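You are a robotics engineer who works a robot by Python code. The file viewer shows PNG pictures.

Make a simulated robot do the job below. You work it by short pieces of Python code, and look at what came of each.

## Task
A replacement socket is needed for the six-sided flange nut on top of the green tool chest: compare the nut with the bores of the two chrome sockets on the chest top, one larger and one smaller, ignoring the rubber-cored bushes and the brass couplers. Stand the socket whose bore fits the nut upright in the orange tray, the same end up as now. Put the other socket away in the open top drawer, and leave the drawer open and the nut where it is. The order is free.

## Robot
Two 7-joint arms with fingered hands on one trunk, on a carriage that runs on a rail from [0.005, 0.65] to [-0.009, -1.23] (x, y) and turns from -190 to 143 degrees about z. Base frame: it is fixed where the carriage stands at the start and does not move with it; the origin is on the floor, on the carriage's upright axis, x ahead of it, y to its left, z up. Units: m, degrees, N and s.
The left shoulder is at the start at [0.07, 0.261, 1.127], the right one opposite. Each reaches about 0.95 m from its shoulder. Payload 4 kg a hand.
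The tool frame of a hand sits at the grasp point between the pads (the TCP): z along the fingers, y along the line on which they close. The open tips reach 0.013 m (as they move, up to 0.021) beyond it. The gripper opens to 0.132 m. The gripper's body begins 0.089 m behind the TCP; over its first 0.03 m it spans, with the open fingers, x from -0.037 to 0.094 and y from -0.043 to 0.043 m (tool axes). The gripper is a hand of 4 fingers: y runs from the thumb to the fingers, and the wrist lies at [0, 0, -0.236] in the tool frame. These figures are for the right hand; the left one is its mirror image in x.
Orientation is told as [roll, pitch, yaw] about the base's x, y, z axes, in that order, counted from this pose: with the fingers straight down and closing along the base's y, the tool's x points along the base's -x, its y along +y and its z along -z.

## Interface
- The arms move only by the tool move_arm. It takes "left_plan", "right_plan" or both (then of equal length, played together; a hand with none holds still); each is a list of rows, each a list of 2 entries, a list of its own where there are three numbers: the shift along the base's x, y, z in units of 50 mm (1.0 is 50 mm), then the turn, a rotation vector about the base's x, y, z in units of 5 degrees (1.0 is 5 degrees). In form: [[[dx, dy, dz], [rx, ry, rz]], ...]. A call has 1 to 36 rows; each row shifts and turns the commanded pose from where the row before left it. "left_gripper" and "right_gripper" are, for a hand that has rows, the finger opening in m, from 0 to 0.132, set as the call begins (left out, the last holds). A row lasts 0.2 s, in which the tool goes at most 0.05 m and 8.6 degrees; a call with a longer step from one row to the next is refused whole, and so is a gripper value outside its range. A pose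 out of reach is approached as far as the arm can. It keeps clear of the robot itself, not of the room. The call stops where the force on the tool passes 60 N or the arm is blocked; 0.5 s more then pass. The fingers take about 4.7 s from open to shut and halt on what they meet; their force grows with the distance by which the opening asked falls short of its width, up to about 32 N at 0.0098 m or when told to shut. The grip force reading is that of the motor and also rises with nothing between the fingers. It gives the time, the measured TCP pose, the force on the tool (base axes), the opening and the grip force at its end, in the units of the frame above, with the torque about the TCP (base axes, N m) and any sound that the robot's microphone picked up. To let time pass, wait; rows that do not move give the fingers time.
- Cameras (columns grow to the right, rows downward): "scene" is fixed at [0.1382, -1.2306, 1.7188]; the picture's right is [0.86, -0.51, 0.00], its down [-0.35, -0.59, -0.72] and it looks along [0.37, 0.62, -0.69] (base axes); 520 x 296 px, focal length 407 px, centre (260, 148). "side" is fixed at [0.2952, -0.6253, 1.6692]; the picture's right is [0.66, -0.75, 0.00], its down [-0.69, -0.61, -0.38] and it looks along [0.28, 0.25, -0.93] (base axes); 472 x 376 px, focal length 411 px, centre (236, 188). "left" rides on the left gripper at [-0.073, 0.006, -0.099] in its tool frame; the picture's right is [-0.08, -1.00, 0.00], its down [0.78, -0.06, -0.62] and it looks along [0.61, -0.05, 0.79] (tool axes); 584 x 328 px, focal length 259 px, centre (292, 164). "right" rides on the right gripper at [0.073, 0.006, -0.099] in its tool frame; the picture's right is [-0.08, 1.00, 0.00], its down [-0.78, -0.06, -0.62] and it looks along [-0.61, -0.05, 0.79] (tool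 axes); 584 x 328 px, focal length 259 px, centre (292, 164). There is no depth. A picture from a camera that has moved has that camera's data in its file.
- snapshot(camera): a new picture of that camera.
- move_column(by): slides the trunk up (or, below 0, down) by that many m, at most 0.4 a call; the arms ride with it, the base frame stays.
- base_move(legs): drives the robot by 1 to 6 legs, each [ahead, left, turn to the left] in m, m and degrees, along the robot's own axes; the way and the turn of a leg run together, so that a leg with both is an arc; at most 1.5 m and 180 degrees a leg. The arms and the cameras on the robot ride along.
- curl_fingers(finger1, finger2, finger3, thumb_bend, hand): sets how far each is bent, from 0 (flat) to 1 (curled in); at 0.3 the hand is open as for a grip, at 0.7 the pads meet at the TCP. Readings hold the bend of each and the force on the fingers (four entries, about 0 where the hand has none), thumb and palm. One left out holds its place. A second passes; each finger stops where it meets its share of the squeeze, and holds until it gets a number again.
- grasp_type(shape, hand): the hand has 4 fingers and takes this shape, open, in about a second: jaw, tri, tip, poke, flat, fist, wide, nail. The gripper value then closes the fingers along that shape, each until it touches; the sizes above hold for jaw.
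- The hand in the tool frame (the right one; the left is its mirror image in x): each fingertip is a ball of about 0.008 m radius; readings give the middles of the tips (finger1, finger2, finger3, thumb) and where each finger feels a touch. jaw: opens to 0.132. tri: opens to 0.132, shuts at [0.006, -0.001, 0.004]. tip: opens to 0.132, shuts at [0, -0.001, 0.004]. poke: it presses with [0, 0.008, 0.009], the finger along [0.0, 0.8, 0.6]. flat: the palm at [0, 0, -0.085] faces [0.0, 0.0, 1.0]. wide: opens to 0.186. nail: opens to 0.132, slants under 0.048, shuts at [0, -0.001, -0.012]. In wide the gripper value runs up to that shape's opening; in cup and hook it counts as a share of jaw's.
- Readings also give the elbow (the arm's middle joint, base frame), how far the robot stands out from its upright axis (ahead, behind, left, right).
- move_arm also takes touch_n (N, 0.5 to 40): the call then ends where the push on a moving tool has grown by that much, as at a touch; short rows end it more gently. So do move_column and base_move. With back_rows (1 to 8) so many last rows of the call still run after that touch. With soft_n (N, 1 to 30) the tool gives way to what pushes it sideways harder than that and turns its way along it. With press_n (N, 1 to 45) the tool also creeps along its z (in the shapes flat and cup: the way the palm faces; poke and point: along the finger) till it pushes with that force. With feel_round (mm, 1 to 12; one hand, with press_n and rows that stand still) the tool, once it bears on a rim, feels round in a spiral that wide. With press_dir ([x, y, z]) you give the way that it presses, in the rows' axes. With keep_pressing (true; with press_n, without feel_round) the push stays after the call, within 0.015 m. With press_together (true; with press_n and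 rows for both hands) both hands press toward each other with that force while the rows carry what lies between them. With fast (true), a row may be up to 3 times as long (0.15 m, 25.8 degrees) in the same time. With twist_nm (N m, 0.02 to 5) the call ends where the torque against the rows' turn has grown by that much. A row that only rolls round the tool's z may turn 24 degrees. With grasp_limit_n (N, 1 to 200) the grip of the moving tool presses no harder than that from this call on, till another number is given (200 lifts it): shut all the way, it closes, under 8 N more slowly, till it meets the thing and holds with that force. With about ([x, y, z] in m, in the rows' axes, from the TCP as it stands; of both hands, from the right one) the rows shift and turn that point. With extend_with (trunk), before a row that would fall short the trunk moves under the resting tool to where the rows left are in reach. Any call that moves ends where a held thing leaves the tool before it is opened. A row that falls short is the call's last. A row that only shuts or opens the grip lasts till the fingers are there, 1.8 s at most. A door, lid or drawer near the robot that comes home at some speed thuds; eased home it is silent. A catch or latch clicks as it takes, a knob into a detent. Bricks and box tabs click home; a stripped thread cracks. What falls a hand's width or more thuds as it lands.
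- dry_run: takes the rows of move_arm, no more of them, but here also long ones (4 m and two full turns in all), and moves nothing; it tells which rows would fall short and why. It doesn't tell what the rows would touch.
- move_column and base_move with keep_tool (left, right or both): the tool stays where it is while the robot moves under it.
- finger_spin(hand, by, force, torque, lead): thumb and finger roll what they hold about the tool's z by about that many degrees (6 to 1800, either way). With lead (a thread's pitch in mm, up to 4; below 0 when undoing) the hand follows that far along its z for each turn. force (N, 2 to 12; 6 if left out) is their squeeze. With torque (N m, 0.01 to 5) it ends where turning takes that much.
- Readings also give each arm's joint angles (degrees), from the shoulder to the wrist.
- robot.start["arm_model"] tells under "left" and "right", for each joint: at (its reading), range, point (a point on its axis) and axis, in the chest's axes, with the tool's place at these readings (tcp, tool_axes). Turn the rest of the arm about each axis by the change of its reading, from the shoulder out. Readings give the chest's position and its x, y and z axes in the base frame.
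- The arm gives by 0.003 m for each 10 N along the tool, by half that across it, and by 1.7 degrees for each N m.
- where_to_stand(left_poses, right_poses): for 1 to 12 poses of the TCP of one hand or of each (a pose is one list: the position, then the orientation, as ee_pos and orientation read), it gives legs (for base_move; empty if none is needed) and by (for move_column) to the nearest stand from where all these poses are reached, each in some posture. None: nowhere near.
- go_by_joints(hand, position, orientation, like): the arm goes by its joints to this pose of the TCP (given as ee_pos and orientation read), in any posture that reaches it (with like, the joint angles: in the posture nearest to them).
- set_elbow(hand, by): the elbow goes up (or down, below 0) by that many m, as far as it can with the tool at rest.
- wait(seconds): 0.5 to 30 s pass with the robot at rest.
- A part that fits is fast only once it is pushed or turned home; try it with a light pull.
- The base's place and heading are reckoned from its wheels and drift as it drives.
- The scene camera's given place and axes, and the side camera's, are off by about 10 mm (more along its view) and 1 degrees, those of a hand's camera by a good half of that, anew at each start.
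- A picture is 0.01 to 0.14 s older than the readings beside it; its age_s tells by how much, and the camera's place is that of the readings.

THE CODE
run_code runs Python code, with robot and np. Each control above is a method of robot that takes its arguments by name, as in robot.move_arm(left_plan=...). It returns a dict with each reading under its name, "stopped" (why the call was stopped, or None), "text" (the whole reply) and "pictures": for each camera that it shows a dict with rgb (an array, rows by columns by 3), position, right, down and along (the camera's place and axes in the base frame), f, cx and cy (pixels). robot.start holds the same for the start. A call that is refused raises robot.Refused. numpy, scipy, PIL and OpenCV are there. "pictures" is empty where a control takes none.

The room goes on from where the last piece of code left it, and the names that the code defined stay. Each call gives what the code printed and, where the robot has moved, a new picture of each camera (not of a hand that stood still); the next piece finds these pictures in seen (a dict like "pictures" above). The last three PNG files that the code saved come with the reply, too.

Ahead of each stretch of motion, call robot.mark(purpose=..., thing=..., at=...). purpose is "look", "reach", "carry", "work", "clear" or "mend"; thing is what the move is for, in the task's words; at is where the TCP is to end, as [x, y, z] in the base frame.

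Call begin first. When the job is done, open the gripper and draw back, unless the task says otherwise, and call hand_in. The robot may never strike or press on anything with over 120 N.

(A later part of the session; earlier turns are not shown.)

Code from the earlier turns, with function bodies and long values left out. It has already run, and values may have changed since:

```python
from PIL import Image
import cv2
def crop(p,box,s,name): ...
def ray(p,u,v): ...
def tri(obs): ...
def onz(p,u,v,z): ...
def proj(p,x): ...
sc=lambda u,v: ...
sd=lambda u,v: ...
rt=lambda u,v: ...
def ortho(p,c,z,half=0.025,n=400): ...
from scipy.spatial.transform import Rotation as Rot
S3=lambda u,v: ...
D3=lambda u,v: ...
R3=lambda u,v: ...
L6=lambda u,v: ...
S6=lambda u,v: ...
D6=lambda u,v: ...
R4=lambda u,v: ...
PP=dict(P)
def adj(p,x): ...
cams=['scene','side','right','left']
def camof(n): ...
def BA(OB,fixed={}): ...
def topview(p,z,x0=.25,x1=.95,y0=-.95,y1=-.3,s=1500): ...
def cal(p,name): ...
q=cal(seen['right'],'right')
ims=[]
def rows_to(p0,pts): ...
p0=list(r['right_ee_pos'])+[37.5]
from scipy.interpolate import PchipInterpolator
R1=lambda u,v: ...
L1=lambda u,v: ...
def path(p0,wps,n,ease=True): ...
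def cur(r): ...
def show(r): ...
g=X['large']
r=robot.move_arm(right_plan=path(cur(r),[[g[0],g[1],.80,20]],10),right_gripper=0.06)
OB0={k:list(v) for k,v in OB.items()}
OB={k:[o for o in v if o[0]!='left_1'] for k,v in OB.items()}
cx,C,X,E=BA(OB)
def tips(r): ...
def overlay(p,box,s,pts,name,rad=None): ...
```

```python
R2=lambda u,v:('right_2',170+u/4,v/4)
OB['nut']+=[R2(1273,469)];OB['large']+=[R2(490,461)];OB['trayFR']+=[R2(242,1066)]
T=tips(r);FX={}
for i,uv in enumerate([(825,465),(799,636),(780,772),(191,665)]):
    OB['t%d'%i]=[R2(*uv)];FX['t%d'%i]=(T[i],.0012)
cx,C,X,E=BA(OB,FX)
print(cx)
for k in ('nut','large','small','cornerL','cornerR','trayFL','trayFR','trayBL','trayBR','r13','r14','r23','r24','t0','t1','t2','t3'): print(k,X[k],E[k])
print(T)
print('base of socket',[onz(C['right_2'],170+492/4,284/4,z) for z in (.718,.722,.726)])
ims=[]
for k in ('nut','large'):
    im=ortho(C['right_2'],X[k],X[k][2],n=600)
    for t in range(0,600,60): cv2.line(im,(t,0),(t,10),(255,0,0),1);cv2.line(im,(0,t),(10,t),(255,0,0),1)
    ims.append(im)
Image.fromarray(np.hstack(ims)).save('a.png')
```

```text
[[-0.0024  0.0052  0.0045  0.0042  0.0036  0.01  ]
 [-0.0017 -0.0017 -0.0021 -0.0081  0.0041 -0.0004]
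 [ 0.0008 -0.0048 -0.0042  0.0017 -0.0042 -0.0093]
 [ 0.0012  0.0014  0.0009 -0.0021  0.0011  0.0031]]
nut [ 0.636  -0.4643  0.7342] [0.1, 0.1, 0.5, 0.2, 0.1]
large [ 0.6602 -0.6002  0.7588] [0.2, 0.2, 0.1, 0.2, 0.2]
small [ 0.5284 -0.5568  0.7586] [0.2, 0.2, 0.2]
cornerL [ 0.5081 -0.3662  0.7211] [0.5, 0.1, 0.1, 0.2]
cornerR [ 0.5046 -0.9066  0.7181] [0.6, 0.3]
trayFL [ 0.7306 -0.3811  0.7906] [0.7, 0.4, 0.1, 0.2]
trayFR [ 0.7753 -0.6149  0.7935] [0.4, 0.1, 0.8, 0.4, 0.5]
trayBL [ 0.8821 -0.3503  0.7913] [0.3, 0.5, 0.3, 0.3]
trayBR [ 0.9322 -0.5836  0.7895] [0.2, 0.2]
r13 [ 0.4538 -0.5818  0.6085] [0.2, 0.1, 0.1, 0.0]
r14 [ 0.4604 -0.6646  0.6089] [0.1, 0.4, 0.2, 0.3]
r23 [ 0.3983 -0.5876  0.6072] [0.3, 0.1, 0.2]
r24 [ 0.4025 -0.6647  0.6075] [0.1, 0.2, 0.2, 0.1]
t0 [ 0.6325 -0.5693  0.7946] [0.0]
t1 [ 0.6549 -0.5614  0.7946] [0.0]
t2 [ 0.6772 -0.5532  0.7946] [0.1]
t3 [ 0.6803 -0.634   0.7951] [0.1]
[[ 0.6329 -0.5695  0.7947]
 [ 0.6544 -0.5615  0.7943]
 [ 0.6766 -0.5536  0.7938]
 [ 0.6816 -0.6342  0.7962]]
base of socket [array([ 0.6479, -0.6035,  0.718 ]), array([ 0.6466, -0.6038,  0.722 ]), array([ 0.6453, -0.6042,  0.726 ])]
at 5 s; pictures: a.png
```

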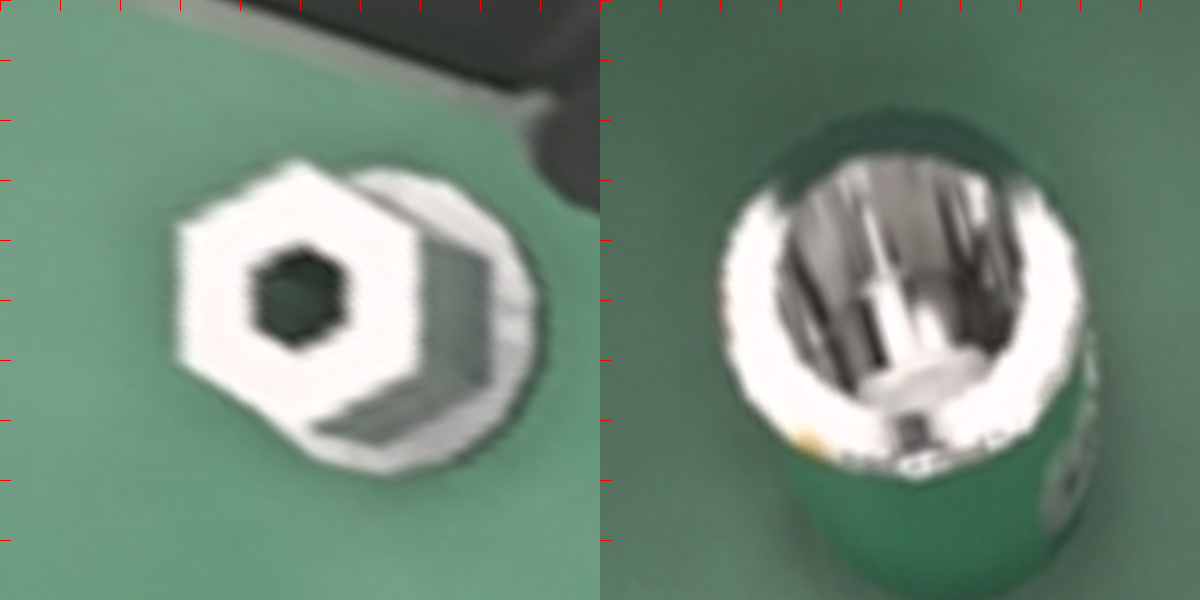

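```python
robot.mark(purpose='reach',thing='larger chrome socket',at=[0.6607,-0.600,0.750])
r=robot.move_arm(right_plan=path(cur(r),[[.6607,-.600,.750,20]],5))
print(r['stopped'],r['right_ee_pos'],r['right_contact_force'])
Z=[[0,0,0],[0,0,0]]
if r['stopped'] is None:
    PP['right_3']=r['pictures'].get('right',PP['right_2'])
    r=robot.move_arm(right_plan=[Z],right_gripper=0.016,grasp_limit_n=12)
show(r)
crop(PP['right_3'],(170,60,430,260),4,'a.png')
```

```text
None [0.6585, -0.6008, 0.7487] [1.1, -0.1, 0.2]
stopped None
clock: 7.9
right_ee_pos: [0.6587, -0.6008, 0.7491]
right_orientation: [0.1, 0.0, 20.1]
right_contact_force: [-0.2, 0.4, 0.4]
right_mean force: [0.19, -0.48, 0.31]
right_torque: [0.01, 0.01, -0.02]
right_grip_width: 0.025
right_gripper_force: 12.0
right_shape: jaw
right_bend: [0.66, 0.61, 0.66, 0.63]
right_finger forces: [0.0, 5.9, 0.0, 0.0, 6.4, 0.1]
right_fingertips: [[0.0228, 0.0147, 0.0031], [-0.0002, 0.0231, 0.0062], [-0.0228, 0.0146, 0.0026], [0.0003, -0.0182, 0.0019]]
right_touch: [-, [0.0001, 0.0177, 0.0056], -, [-0.0011, -0.011, 0.0036]]
right_joint angles: [13.6, 98.9, -47.7, 93.5, -81.8, 56.0, 103.7]
right_elbow: [0.447, -0.7836, 1.167]
right joints allow a turn about the tool's z of: [180.0, -270.0]
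trunk travel left (down, up): [-0.605, 0.335]
robot x, y, heading: [0.0009, -0.3346, 37.6]
stands out: [0.83, 0.779, 1.013, 0.948]
chest position: [-0.0026, -0.3318, 1.127]
chest axes: [[0.7921, 0.6103, 0.0001], [-0.6103, 0.7921, 0.0], [-0.0001, 0.0, 1.0]]
at 8 s; pictures: scene, right, side, a.png
```

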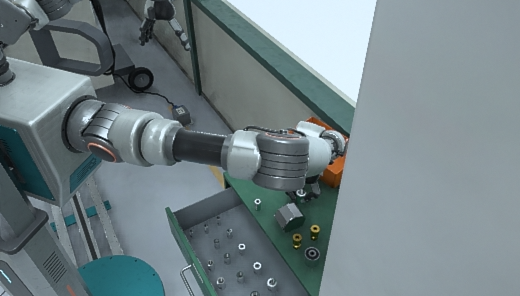

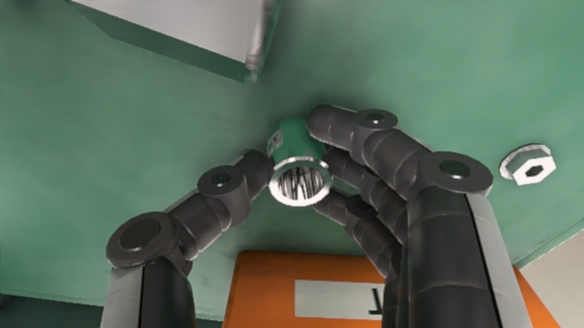

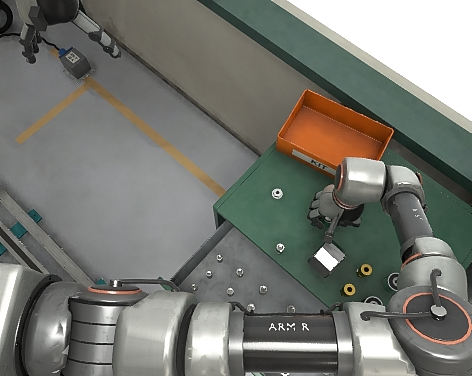

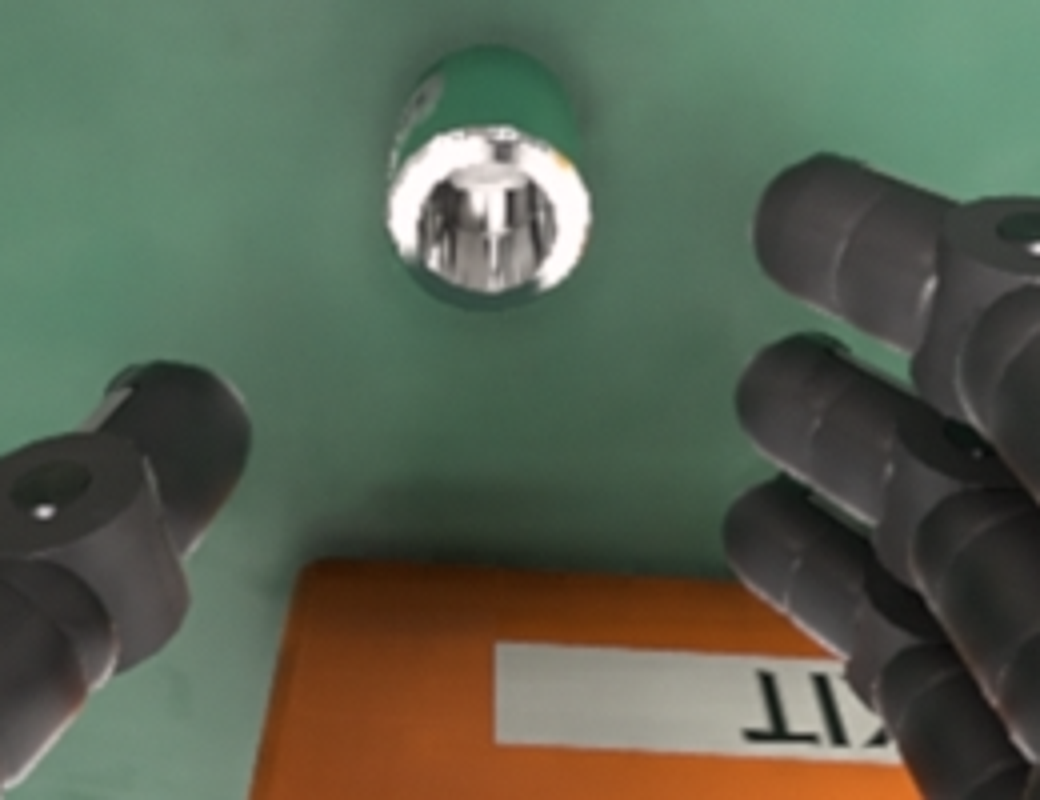

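```python
PP['right_3']=seen['right']
def line_xz(obs):
    A=[];b=[]
    for c,u,v in obs:
        o,d=ray(C[c],u,v);n=np.array([d[2],-d[0]]);A.append(n);b.append(n@o[[0,2]])
    return np.linalg.lstsq(np.array(A),np.array(b),rcond=None)[0]
print('sill lower front',line_xz([D3(920,232),R3(1200,828)]))
print('sill upper front',line_xz([D3(920,196),R3(1200,882)]))
print('sill back',line_xz([D3(1100,212),R3(1200,936)]))
q=cal(seen['right'],'right')
g=X['large']
overlay(q,(200,80,400,240),6,[g+[.015*np.cos(a),.015*np.sin(a),dz] for a in np.arange(0,6.28,.5236) for dz in (0,-.039)],'a.png')
```

```text
sill lower front [0.9727 0.705 ]
sill upper front [0.9725 0.7502]
sill back [1.0639 0.7539]
at 8 s; pictures: a.png
```

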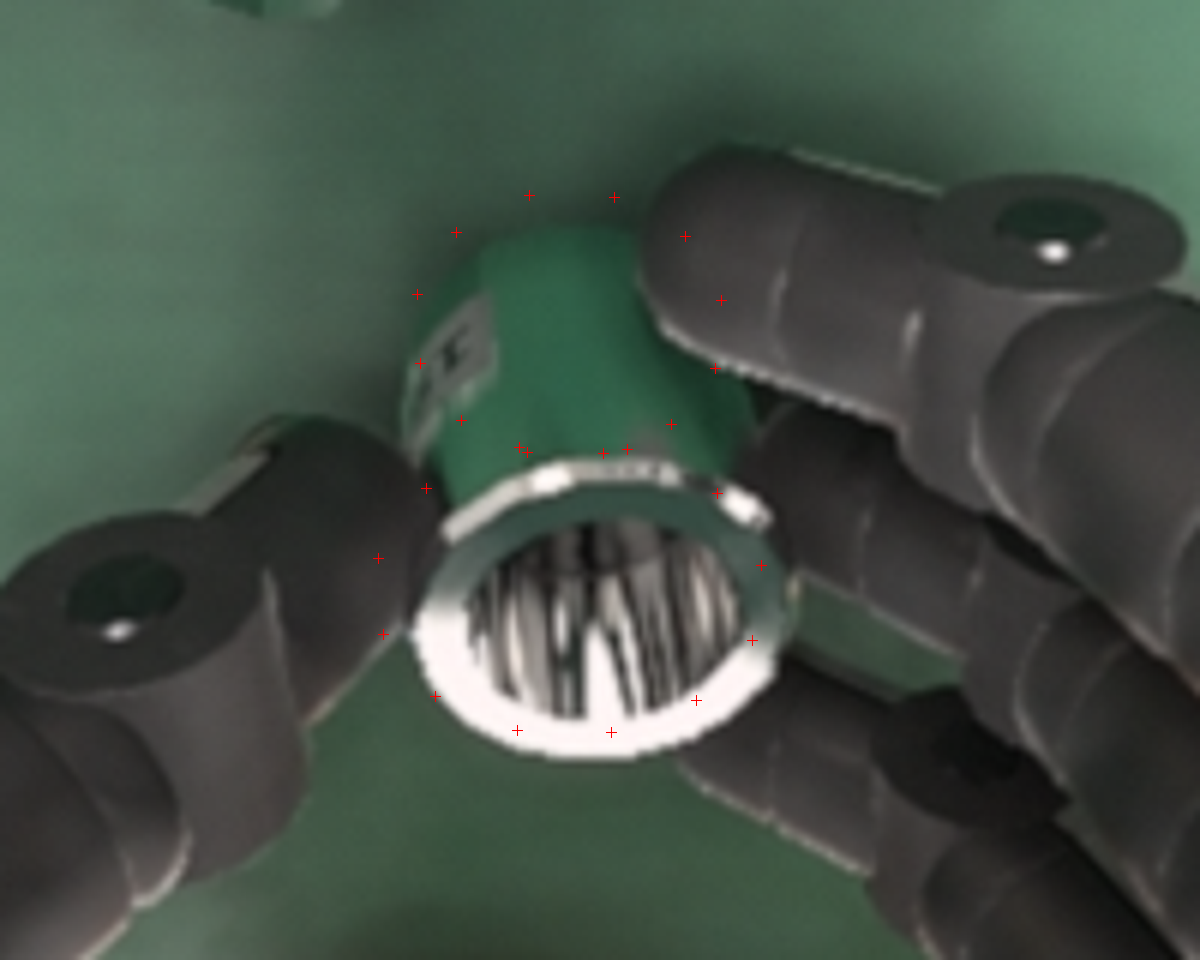

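```python
robot.mark(purpose='carry',thing='larger chrome socket',at=[0.826,-0.490,0.752])
p0=cur(r)
r=robot.move_arm(right_plan=path(p0,[[p0[0]+.002,p0[1]+.002,.785,20],[.695,-.575,.842,18],[.76,-.535,.855,15],[.815,-.497,.84,12],[.826,-.49,.80,11],[.826,-.49,.768,11]],17))
show(r)
```

```text
stopped None
clock: 11.7
right_ee_pos: [0.8264, -0.4898, 0.7676]
right_orientation: [-0.1, 0.1, 11.2]
right_contact_force: [0.1, 0.5, -1.5]
right_torque: [-0.01, 0.02, -0.02]
right_grip_width: 0.021
right_gripper_force: 12.2
right_shape: jaw
right_bend: [0.69, 0.61, 0.68, 0.64]
right_finger forces: [0.1, 7.7, 0.3, 0.0, 7.8, 0.0]
right_fingertips: [[0.0232, 0.0122, 0.0035], [-0.0002, 0.0231, 0.0062], [-0.0229, 0.0123, 0.0024], [0.0006, -0.0195, 0.0024]]
right_touch: [-, [0.0001, 0.0184, 0.0058], -, [-0.0008, -0.0121, 0.0036]]
right_joint angles: [44.0, 58.7, -27.3, 55.6, -120.0, 93.8, 99.8]
right_elbow: [0.5304, -0.6421, 0.9987]
right joints allow a turn about the tool's z of: [70.0, -270.0]
trunk travel left (down, up): [-0.605, 0.335]
robot x, y, heading: [0.0009, -0.3346, 37.6]
stands out: [0.83, 0.779, 1.013, 0.948]
chest position: [-0.0023, -0.3319, 1.127]
chest axes: [[0.7921, 0.6104, -0.0002], [-0.6104, 0.7921, 0.0002], [0.0003, 0.0, 1.0]]
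at 12 s; pictures: scene, right, side
```

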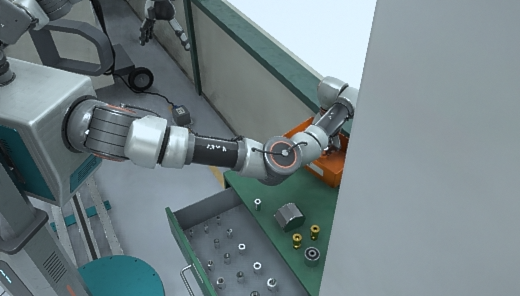

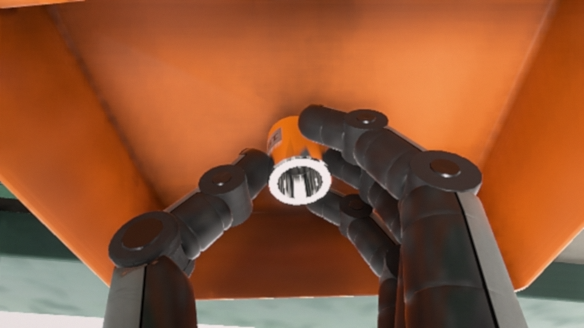

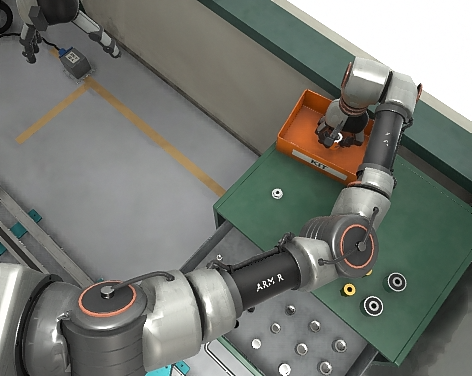

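```python
dn=lambda mm:[[0,0,-mm/50],[0,0,0]]
r=robot.move_arm(right_plan=[dn(4),dn(4),dn(3)]+[dn(1.5)]*7,touch_n=2.5)
show(r)
```

```text
stopped stopped in row 9 (right hand): the force on the tool changed by as much as was asked; the commanded pose now lies on the row's line, as far along as the tool got
clock: 13.9
right_ee_pos: [0.8253, -0.4895, 0.7541]
right_orientation: [-0.1, 0.0, 11.2]
right_contact_force: [-0.6, 0.2, -1.4]
right_torque: [0.02, -0.01, -0.01]
right_grip_width: 0.019
right_gripper_force: 11.2
right_shape: jaw
right_bend: [0.69, 0.62, 0.69, 0.64]
right_finger forces: [0.0, 8.3, 0.3, 0.1, 8.4, 0.0]
right_fingertips: [[0.023, 0.0114, 0.003], [-0.0003, 0.0217, 0.006], [-0.0233, 0.0113, 0.0038], [0.0002, -0.0198, 0.0035]]
right_touch: [-, [0.0009, 0.0157, 0.005], -, [-0.0009, -0.0118, 0.0035]]
right_joint angles: [42.9, 58.2, -27.5, 55.0, -119.9, 92.2, 99.6]
right_elbow: [0.5312, -0.6429, 0.992]
right joints allow a turn about the tool's z of: [70.0, -270.0]
trunk travel left (down, up): [-0.605, 0.335]
robot x, y, heading: [0.0009, -0.3346, 37.6]
stands out: [0.83, 0.779, 1.013, 0.948]
chest position: [-0.0025, -0.3318, 1.127]
chest axes: [[0.7921, 0.6104, 0.0], [-0.6104, 0.7921, 0.0], [0.0, 0.0, 1.0]]
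stopped in row 9 (right hand): the force on the tool changed by as much as was asked; the commanded pose now lies on the row's line, as far along as the tool got
at 14 s; pictures: scene, right, side
```

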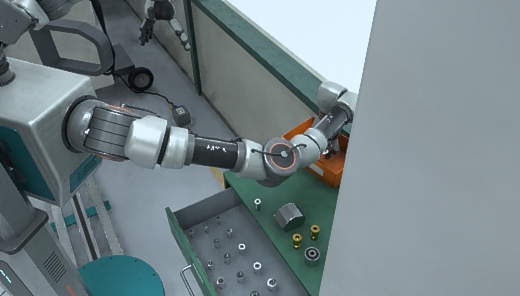

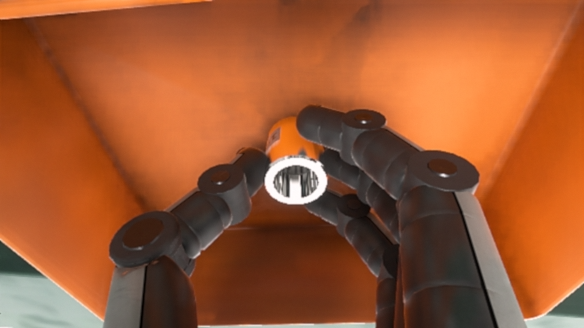

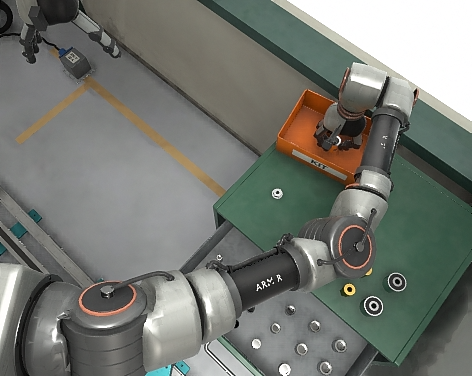

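```python
robot.mark(purpose='clear',thing='larger chrome socket',at=[0.82,-0.492,0.83])
r=robot.move_arm(right_plan=[dn(1),Z,Z,Z,Z],right_gripper=0.05)
print(r['stopped'],r['right_ee_pos'],r['right_grip_width'],r['right_finger forces'],r['right_fingertips'])
if r['right_grip_width']>0.042 and max(r['right_finger forces'])<0.6:
    robot.mark(purpose='reach',thing='smaller chrome socket',at=[0.5285,-0.557,0.753])
    p0=cur(r)
    r=robot.move_arm(right_plan=path(p0,[[p0[0],p0[1],.79,11],[.80,-.495,.832,10],[.70,-.52,.845,6],[.58,-.547,.835,2],[.5285,-.557,.795,0]],15))
show(r)
```

```text
None [0.8259, -0.4893, 0.7525] 0.0498 [0.0, 0.0, 0.0, 0.1, 0.1, 0.0] [[0.0236, 0.0319, 0.0049], [0.0001, 0.0335, 0.0047], [-0.0227, 0.0316, 0.0044], [0.0, -0.0351, 0.0038]]
stopped None
clock: 18.9
right_ee_pos: [0.5274, -0.556, 0.7965]
right_orientation: [0.1, 0.0, 0.0]
right_contact_force: [0.3, -0.1, 0.3]
right_torque: [0.01, -0.03, 0.0]
right_grip_width: 0.0503
right_gripper_force: 0.0
right_shape: jaw
right_bend: [0.55, 0.55, 0.55, 0.54]
right_finger forces: [0.1, 0.0, 0.0, 0.0, 0.0, 0.0]
right_fingertips: [[0.0233, 0.0325, 0.0059], [0.0001, 0.0335, 0.0047], [-0.0233, 0.0322, 0.0052], [-0.0004, -0.0351, 0.0032]]
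right_joint angles: [13.1, 113.4, -50.8, 122.8, -87.8, 47.6, 146.3]
right_elbow: [0.4226, -0.7768, 1.2534]
right joints allow a turn about the tool's z of: [20.0, -320.0]
trunk travel left (down, up): [-0.605, 0.335]
robot x, y, heading: [0.0009, -0.3346, 37.6]
stands out: [0.83, 0.779, 1.013, 0.948]
chest position: [-0.0026, -0.3319, 1.127]
chest axes: [[0.7921, 0.6103, 0.0], [-0.6103, 0.7921, 0.0], [0.0, 0.0, 1.0]]
at 19 s; pictures: scene, right, side
```

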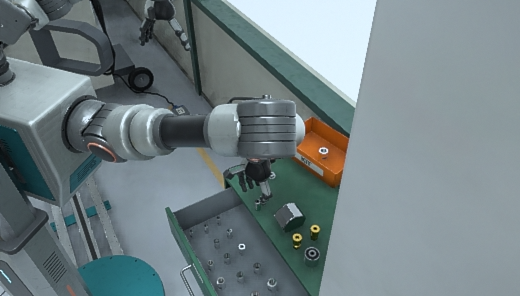

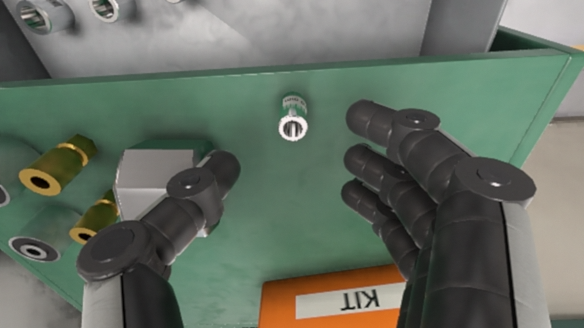

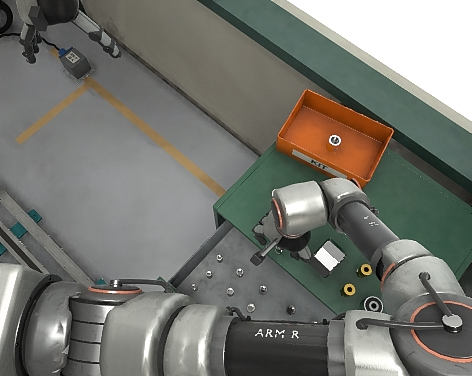

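```python
PP['right_4']=seen['right'];q=cal(seen['right'],'right')
print(proj(q,X['small']))
overlay(q,(100,60,420,260),4,list(tips(r))+[X['small'],X['oct1'],X['oct2'],X['small']-[0,0,.039]],'a.png',[.008]*4+[.009,0,0,.009])
print('block',[onz(q,208,139,z) for z in (.72,.735,.75)],[onz(q,194,150,z) for z in (.74,.755)])
im=ortho(q,X['small'],X['small'][2],n=600)
for t in range(0,600,60): cv2.line(im,(t,0),(t,10),(255,0,0),1);cv2.line(im,(0,t),(10,t),(255,0,0),1)
cv2.drawMarker(im,(300,300),(255,0,0))
Image.fromarray(im).save('b.png')
Image.fromarray(topview(cal(seen['side'],'side'),.607,x0=.25,x1=.65,y0=-.85,y1=-.35,s=2200)).save('c.png')
```

```text
[291.3171 127.3633]
block [array([ 0.5566, -0.6263,  0.72  ]), array([ 0.5475, -0.6197,  0.735 ]), array([ 0.5384, -0.6132,  0.75  ])] [array([ 0.5531, -0.6305,  0.74  ]), array([ 0.5432, -0.6227,  0.755 ])]
at 19 s; pictures: a.png, b.png, c.png
```

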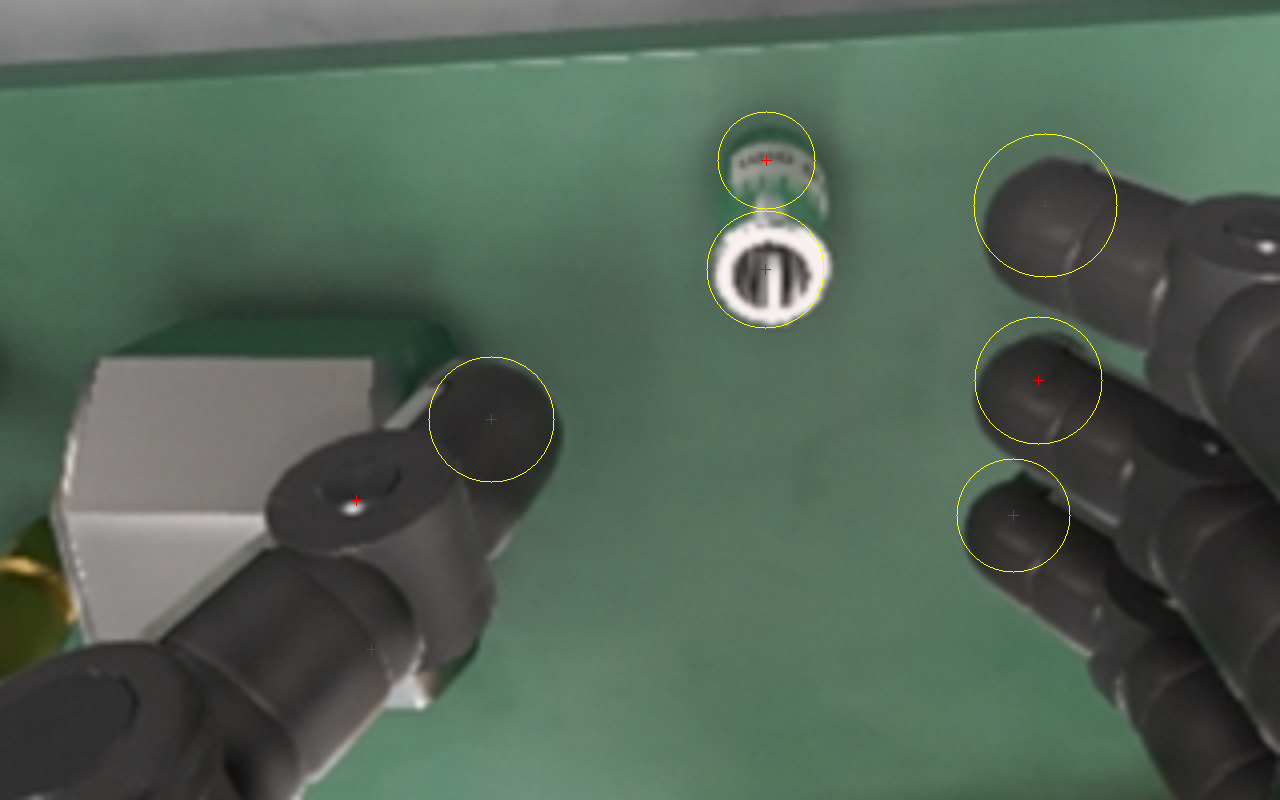

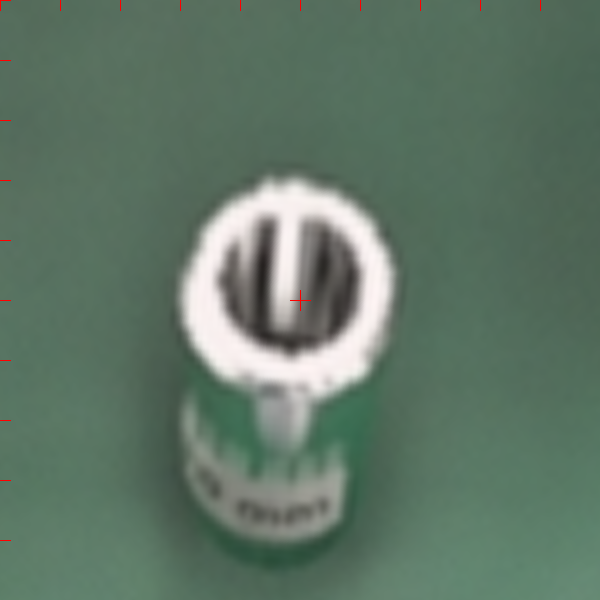

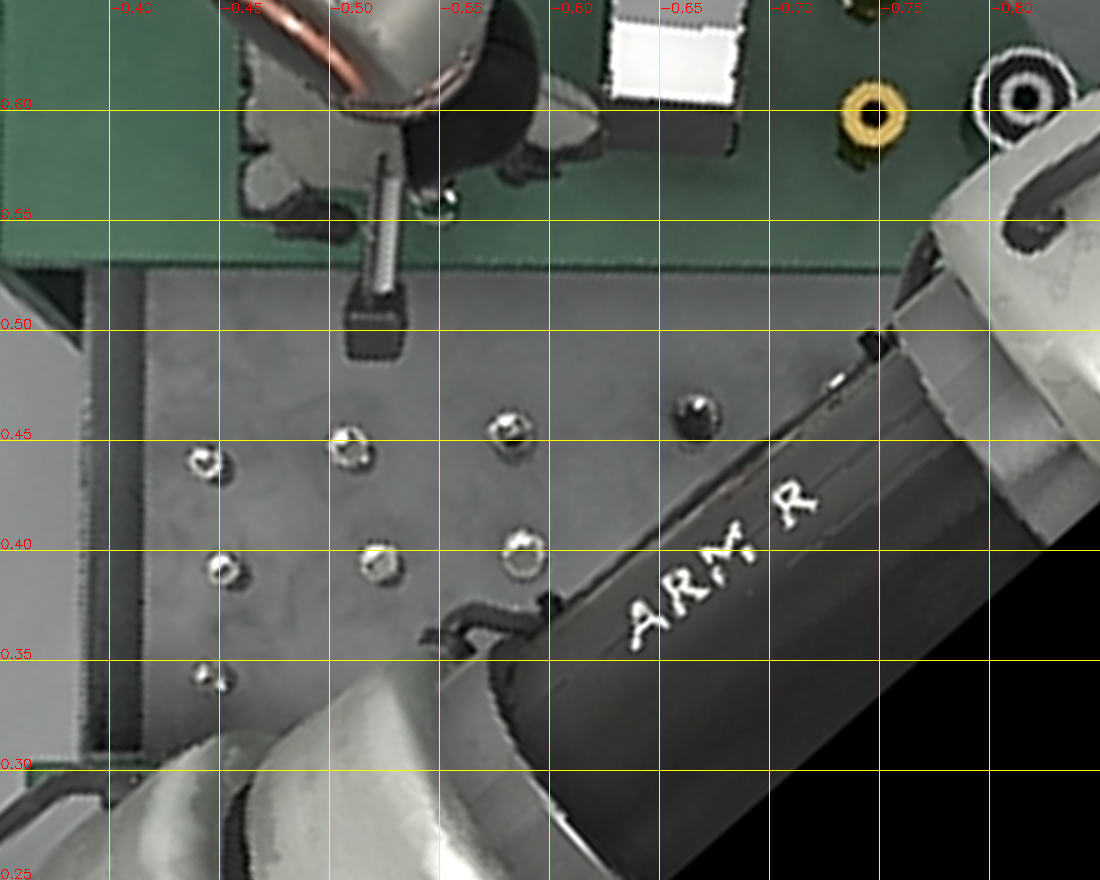

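```python
SK={k:(X[k][:2],{'1':.008,'2':.010,'3':.011,'4':.012,'5':.014,'6':.016}[k[2]]) for k in X if k[0]=='r'}
SK['r36']=(np.array([.345,-.81]),.016)
SC=np.array([v[0] for v in SK.values()]);SR=np.array([v[1] for v in SK.values()])
def clear(x,y,yaw):
    a=np.radians(yaw);M=np.array([[np.cos(a),-np.sin(a)],[np.sin(a),np.cos(a)]])
    pts=[(0,0)]+[(fx,fy) for fx in (-.023,0,.023) for fy in (.008,.017,.027)]+[(0,-.018),(0,-.029)]
    W=np.array(pts)@M.T+[x,y]
    c=(np.linalg.norm(W[:,None]-SC[None],axis=2)-SR-.009).min()
    B=np.array([(.04,.075),(-.04,.075),(.015,-.08),(-.015,-.08),(.045,-.046),(-.096,.025),(-.096,-.015)])@M.T+[x,y]
    w=min(.505-B[:,0].max(),B[:,0].min()-.308,-.41-B[:,1].max(),B[:,1].min()+.858)
    return min(c,w*.7),c,w
for yaw in range(-10,120,10):
    best=max((clear(x,y,yaw)+(x,y) for x in np.arange(.35,.47,.002) for y in np.arange(-.80,-.46,.002)))
    print(yaw,np.array(best))
robot.mark(purpose='reach',thing='smaller chrome socket',at=[0.528,-0.556,0.755])
p0=cur(r)
r=robot.move_arm(right_plan=path(p0,[[p0[0]+.0005,p0[1]+.0005,.7555,0]],5),right_gripper=0.036)
print(r['stopped'],r['right_ee_pos'],r['right_contact_force'],r['right_finger forces'])
if r['stopped'] is None:
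    r=robot.move_arm(right_plan=[Z],right_gripper=0.0,grasp_limit_n=10)
show(r)
```

```text
-10 [ 0.0075  0.0075  0.0166  0.436  -0.638 ]
0 [ 0.0078  0.0078  0.028   0.432  -0.642 ]
10 [ 0.0071  0.0071  0.0191  0.426  -0.638 ]
20 [ 0.0072  0.0072  0.0152  0.422  -0.636 ]
30 [ 0.005   0.005   0.0124  0.416  -0.636 ]
40 [ 0.0031  0.0031  0.021   0.42   -0.632 ]
50 [ 0.0021  0.0021  0.0081  0.426  -0.626 ]
60 [ 0.0005  0.0005  0.001   0.394  -0.5   ]
70 [ 0.0023  0.0023  0.0058  0.398  -0.712 ]
80 [ 0.001   0.001   0.0072  0.396  -0.71  ]
90 [ 0.003  0.003  0.005  0.388 -0.696]
100 [ 0.0027  0.0027  0.0052  0.394  -0.698 ]
110 [ 0.0027  0.0031  0.0038  0.396  -0.694 ]
None [0.5281, -0.5565, 0.7538] [-0.3, 0.0, -0.6] [0.0, 0.1, 0.0, 0.1, 0.0, 0.0]
stopped None
clock: 23.1
right_ee_pos: [0.5283, -0.5565, 0.7541]
right_orientation: [0.1, 0.0, 0.1]
right_contact_force: [-0.1, 0.3, 1.1]
right_mean force: [-0.04, 0.0, 0.01]
right_torque: [0.05, 0.01, 0.0]
right_grip_width: 0.0074
right_gripper_force: 9.7
right_shape: jaw
right_bend: [0.72, 0.65, 0.74, 0.66]
right_finger forces: [0.0, 5.3, 0.1, 0.0, 5.3, 0.1]
right_fingertips: [[0.0234, 0.0024, 0.0033], [0.0004, 0.0163, 0.0064], [-0.0229, -0.0028, 0.0032], [0.0001, -0.0143, 0.0018]]
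right_touch: [-, [0.0001, 0.01, 0.0052], -, [0.0004, -0.007, 0.0027]]
right_joint angles: [10.2, 107.4, -51.1, 120.0, -94.1, 46.7, 149.6]
right_elbow: [0.4383, -0.7816, 1.2179]
right joints allow a turn about the tool's z of: [20.0, -320.0]
trunk travel left (down, up): [-0.605, 0.335]
robot x, y, heading: [0.0009, -0.3346, 37.6]
stands out: [0.83, 0.779, 1.013, 0.948]
chest position: [-0.0025, -0.3318, 1.127]
chest axes: [[0.7921, 0.6104, 0.0], [-0.6104, 0.7921, 0.0], [0.0, 0.0, 1.0]]
at 23 s; pictures: scene, right, side
```

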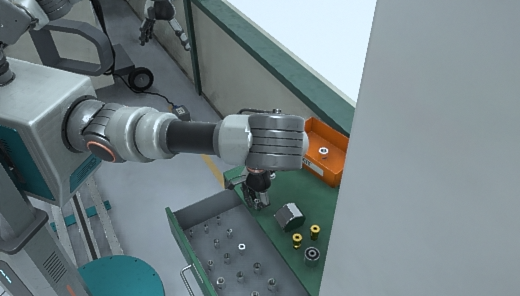

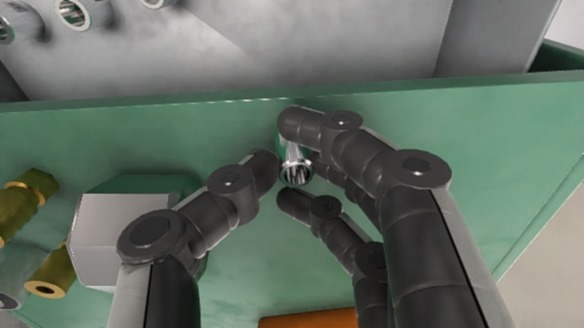

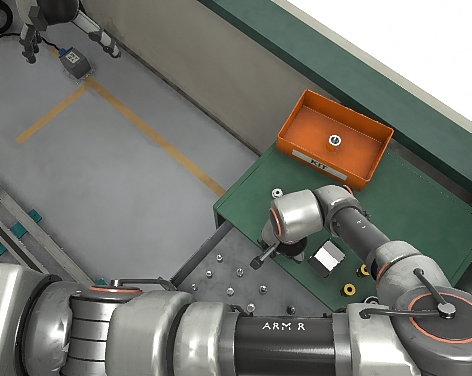

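```python
PP['right_5']=seen['right']
robot.mark(purpose='carry',thing='smaller chrome socket',at=[0.431,-0.633,0.611])
p0=cur(r)
plan=path(p0,[[p0[0]-.002,p0[1],.772,0],[.50,-.568,.784,0],[.455,-.598,.768,0],[.433,-.628,.715,0],[.431,-.633,.66,0]],13)
print(robot.dry_run(right_plan=plan)['text'])
r=robot.move_arm(right_plan=plan)
show(r)
PP['right_6']=robot.snapshot(camera='right')['pictures']['right'];q=cal(PP['right_6'],'right')
ks=[k for k in X if k[0]=='r' and k[1]!='3']
overlay(q,(60,0,540,260),3,list(tips(r))+[X[k] for k in ks]+[np.array([.431,-.633,.577])],'a.png',[.008]*4+[0]*len(ks)+[.009])
```

```text
every row is in reach
right fingertips at the last pose, as now bent (base frame): [[0.409, -0.63, 0.657], [0.432, -0.617, 0.654], [0.455, -0.636, 0.657], [0.432, -0.647, 0.658]]
stopped None
clock: 26.1
right_ee_pos: [0.4305, -0.6323, 0.6576]
right_orientation: [0.1, 0.1, 0.0]
right_contact_force: [-0.3, -0.7, -0.3]
right_torque: [0.0, 0.03, -0.01]
right_grip_width: 0.0064
right_gripper_force: 10.0
right_shape: jaw
right_bend: [0.73, 0.66, 0.75, 0.66]
right_finger forces: [0.0, 6.1, 0.1, 0.1, 6.1, 0.1]
right_fingertips: [[0.0224, 0.0017, 0.0034], [0.0001, 0.0144, 0.0059], [-0.0223, -0.0038, 0.0033], [0.0, -0.0146, 0.0026]]
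right_touch: [-, [-0.0003, 0.0092, 0.0051], -, [0.0, -0.0075, 0.0029]]
right_joint angles: [12.4, 104.1, -76.3, 122.2, -121.1, 30.2, 166.3]
right_elbow: [0.4347, -0.7907, 1.1885]
right joints allow a turn about the tool's z of: [10.0, -360.0]
trunk travel left (down, up): [-0.605, 0.335]
robot x, y, heading: [0.0009, -0.3346, 37.6]
stands out: [0.83, 0.779, 1.013, 0.948]
chest position: [-0.0025, -0.3319, 1.127]
chest axes: [[0.7921, 0.6103, 0.0], [-0.6103, 0.7921, 0.0001], [0.0001, -0.0001, 1.0]]
at 26 s; pictures: scene, right, side, a.png
```

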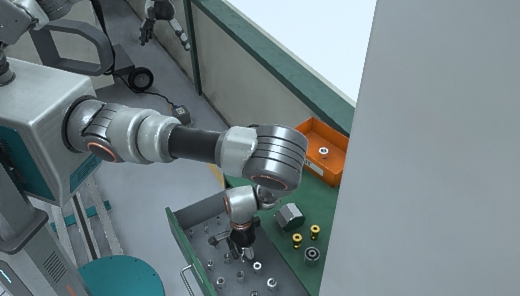

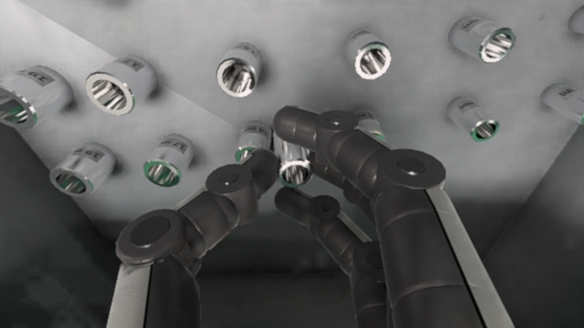

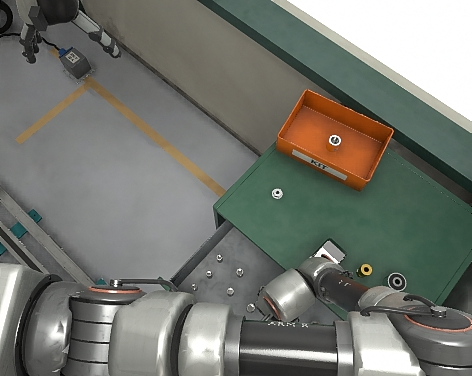

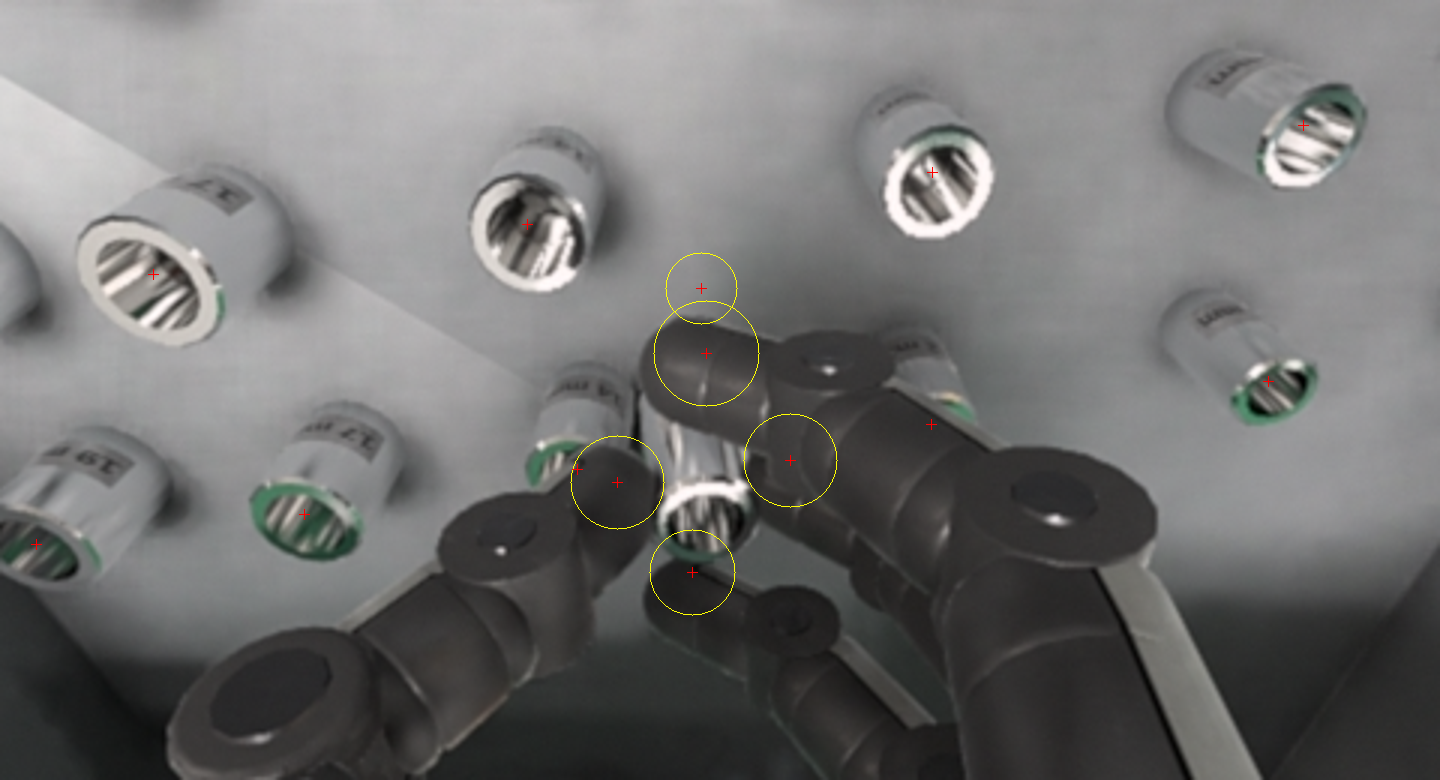

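```python
p0=cur(r)
plan=path(p0,[[.4305,-.634,.626,6]],4)
plan2=[dn(4),dn(3)]+[dn(1.5)]*10
t=robot.dry_run(right_plan=plan+plan2)['text'];print(t)
if t.startswith('every row'):
    r=robot.move_arm(right_plan=plan+plan2,touch_n=2.0)
    show(r)
```

```text
every row is in reach
right fingertips at the last pose, as now bent (base frame): [[0.409, -0.636, 0.603], [0.43, -0.62, 0.6], [0.455, -0.636, 0.603], [0.433, -0.649, 0.603]]
stopped None
clock: 30.1
right_ee_pos: [0.4313, -0.6335, 0.6077]
right_orientation: [0.1, -0.1, 6.0]
right_contact_force: [0.3, -0.1, -0.1]
right_torque: [0.01, 0.0, -0.05]
right_grip_width: 0.0037
right_gripper_force: 9.9
right_shape: jaw
right_bend: [0.73, 0.66, 0.75, 0.66]
right_finger forces: [0.0, 6.7, 0.0, 0.1, 6.7, 0.0]
right_fingertips: [[0.0227, -0.0008, 0.0028], [0.0004, 0.0141, 0.0063], [-0.0236, -0.0044, 0.0031], [-0.0003, -0.0148, 0.0041]]
right_touch: [-, [0.0004, 0.0087, 0.0054], -, [0.0, -0.0076, 0.0045]]
right_joint angles: [11.3, 96.2, -77.6, 116.0, -127.4, 30.0, 164.7]
right_elbow: [0.444, -0.7894, 1.1393]
right joints allow a turn about the tool's z of: [10.0, -360.0]
trunk travel left (down, up): [-0.605, 0.335]
robot x, y, heading: [0.0009, -0.3346, 37.6]
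stands out: [0.83, 0.779, 1.013, 0.948]
chest position: [-0.0025, -0.3318, 1.127]
chest axes: [[0.7921, 0.6104, 0.0], [-0.6104, 0.7921, 0.0], [0.0, 0.0, 1.0]]
at 30 s; pictures: scene, right, side
```

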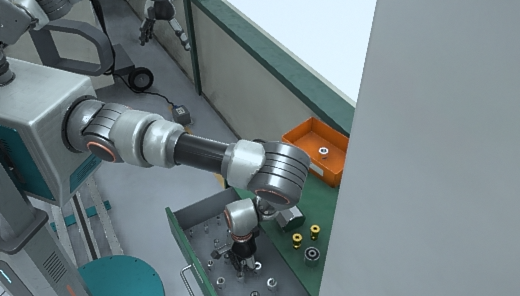

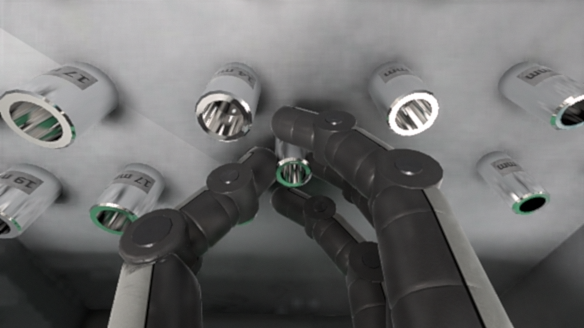

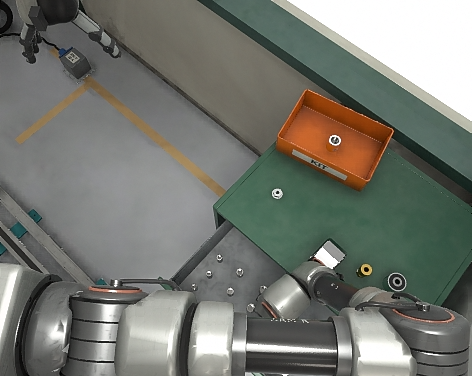

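```python
PP['right_7']=seen['right'];q=cal(seen['right'],'right')
for z in (.568,.572,.576): print(z,onz(q,238,62,z),onz(q,388,61,z))
print(tri([(q,224,116),(cal(PP['right_6'],'right'),60+529/3,234/3)]),tri([(q,413,113),(cal(PP['right_6'],'right'),60+938/3,183/3)]))
r=robot.move_arm(right_plan=[dn(1.2)]*7,touch_n=2.0)
show(r)
```

```text
0.568 [ 0.3946 -0.664   0.568 ] [ 0.3916 -0.5869  0.568 ]
0.572 [ 0.3933 -0.6632  0.572 ] [ 0.3904 -0.5884  0.572 ]
0.576 [ 0.3921 -0.6624  0.576 ] [ 0.3893 -0.5898  0.576 ]
(array([ 0.4037, -0.664 ,  0.6094]), [np.float64(0.4), np.float64(0.4)]) (array([ 0.399 , -0.5873,  0.611 ]), [np.float64(0.1), np.float64(0.1)])
stopped stopped in row 3 (right hand): the force on the tool changed by as much as was asked; the commanded pose now lies on the row's line, as far along as the tool got
clock: 31.1
right_ee_pos: [0.4303, -0.6355, 0.6065]
right_orientation: [0.1, -0.1, 5.8]
right_contact_force: [0.0, 0.2, 0.4]
right_torque: [0.01, 0.04, 0.0]
right_grip_width: 0.0038
right_gripper_force: 9.9
right_shape: jaw
right_bend: [0.73, 0.66, 0.75, 0.66]
right_finger forces: [0.0, 7.3, 0.0, 0.1, 7.5, 0.0]
right_fingertips: [[0.0227, -0.0008, 0.0028], [0.0003, 0.0137, 0.0059], [-0.0236, -0.0044, 0.0031], [-0.0003, -0.0148, 0.0041]]
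right_touch: [-, [0.0002, 0.0086, 0.0056], -, [0.0001, -0.0087, 0.004]]
right_joint angles: [11.3, 96.1, -77.6, 115.9, -127.4, 30.0, 164.7]
right_elbow: [0.4457, -0.7866, 1.1372]
right joints allow a turn about the tool's z of: [10.0, -360.0]
trunk travel left (down, up): [-0.605, 0.335]
robot x, y, heading: [0.0009, -0.3346, 37.6]
stands out: [0.83, 0.779, 1.013, 0.948]
chest position: [-0.0026, -0.3318, 1.127]
chest axes: [[0.7921, 0.6104, 0.0001], [-0.6104, 0.7921, -0.0001], [-0.0001, 0.0, 1.0]]
stopped in row 3 (right hand): the force on the tool changed by as much as was asked; the commanded pose now lies on the row's line, as far along as the tool got
at 31 s; pictures: scene, side
```

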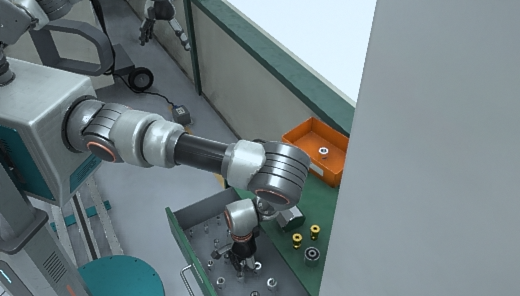

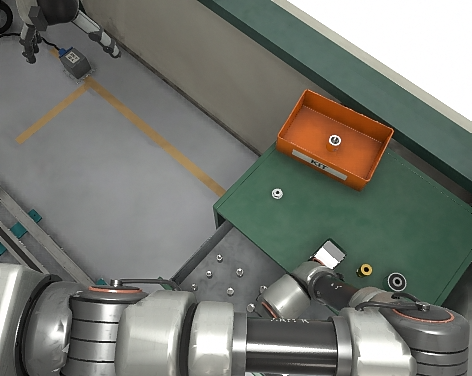

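```python
robot.mark(purpose='clear',thing='smaller chrome socket',at=[0.43,-0.60,0.88])
r=robot.move_arm(right_plan=[dn(.5),Z,Z,Z,Z],right_gripper=0.03)
show(r)
p=robot.snapshot(camera='right')['pictures']['right']
crop(p,(170,50,450,250),4,'a.png')
```

```text
stopped None
clock: 33.2
right_ee_pos: [0.431, -0.6356, 0.6058]
right_orientation: [0.1, -0.1, 5.8]
right_contact_force: [0.3, -0.3, 0.2]
right_mean force: [-0.22, -0.23, 0.34]
right_torque: [0.01, -0.01, -0.01]
right_grip_width: 0.0297
right_gripper_force: 0.1
right_shape: jaw
right_bend: [0.61, 0.61, 0.61, 0.61]
right_finger forces: [0.3, 0.0, 0.2, 0.0, 0.0, 0.0]
right_fingertips: [[0.0225, 0.0234, 0.0053], [-0.0002, 0.0225, 0.0058], [-0.0231, 0.0223, 0.0049], [-0.0005, -0.0248, 0.0037]]
right_joint angles: [11.2, 96.0, -77.6, 115.6, -127.2, 29.8, 164.3]
right_elbow: [0.4451, -0.7893, 1.1359]
right joints allow a turn about the tool's z of: [10.0, -360.0]
trunk travel left (down, up): [-0.605, 0.335]
robot x, y, heading: [0.0009, -0.3346, 37.6]
stands out: [0.83, 0.779, 1.013, 0.948]
chest position: [-0.0026, -0.3318, 1.127]
chest axes: [[0.7921, 0.6103, 0.0], [-0.6103, 0.7921, 0.0], [0.0, 0.0, 1.0]]
at 33 s; pictures: scene, right, side, a.png
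```

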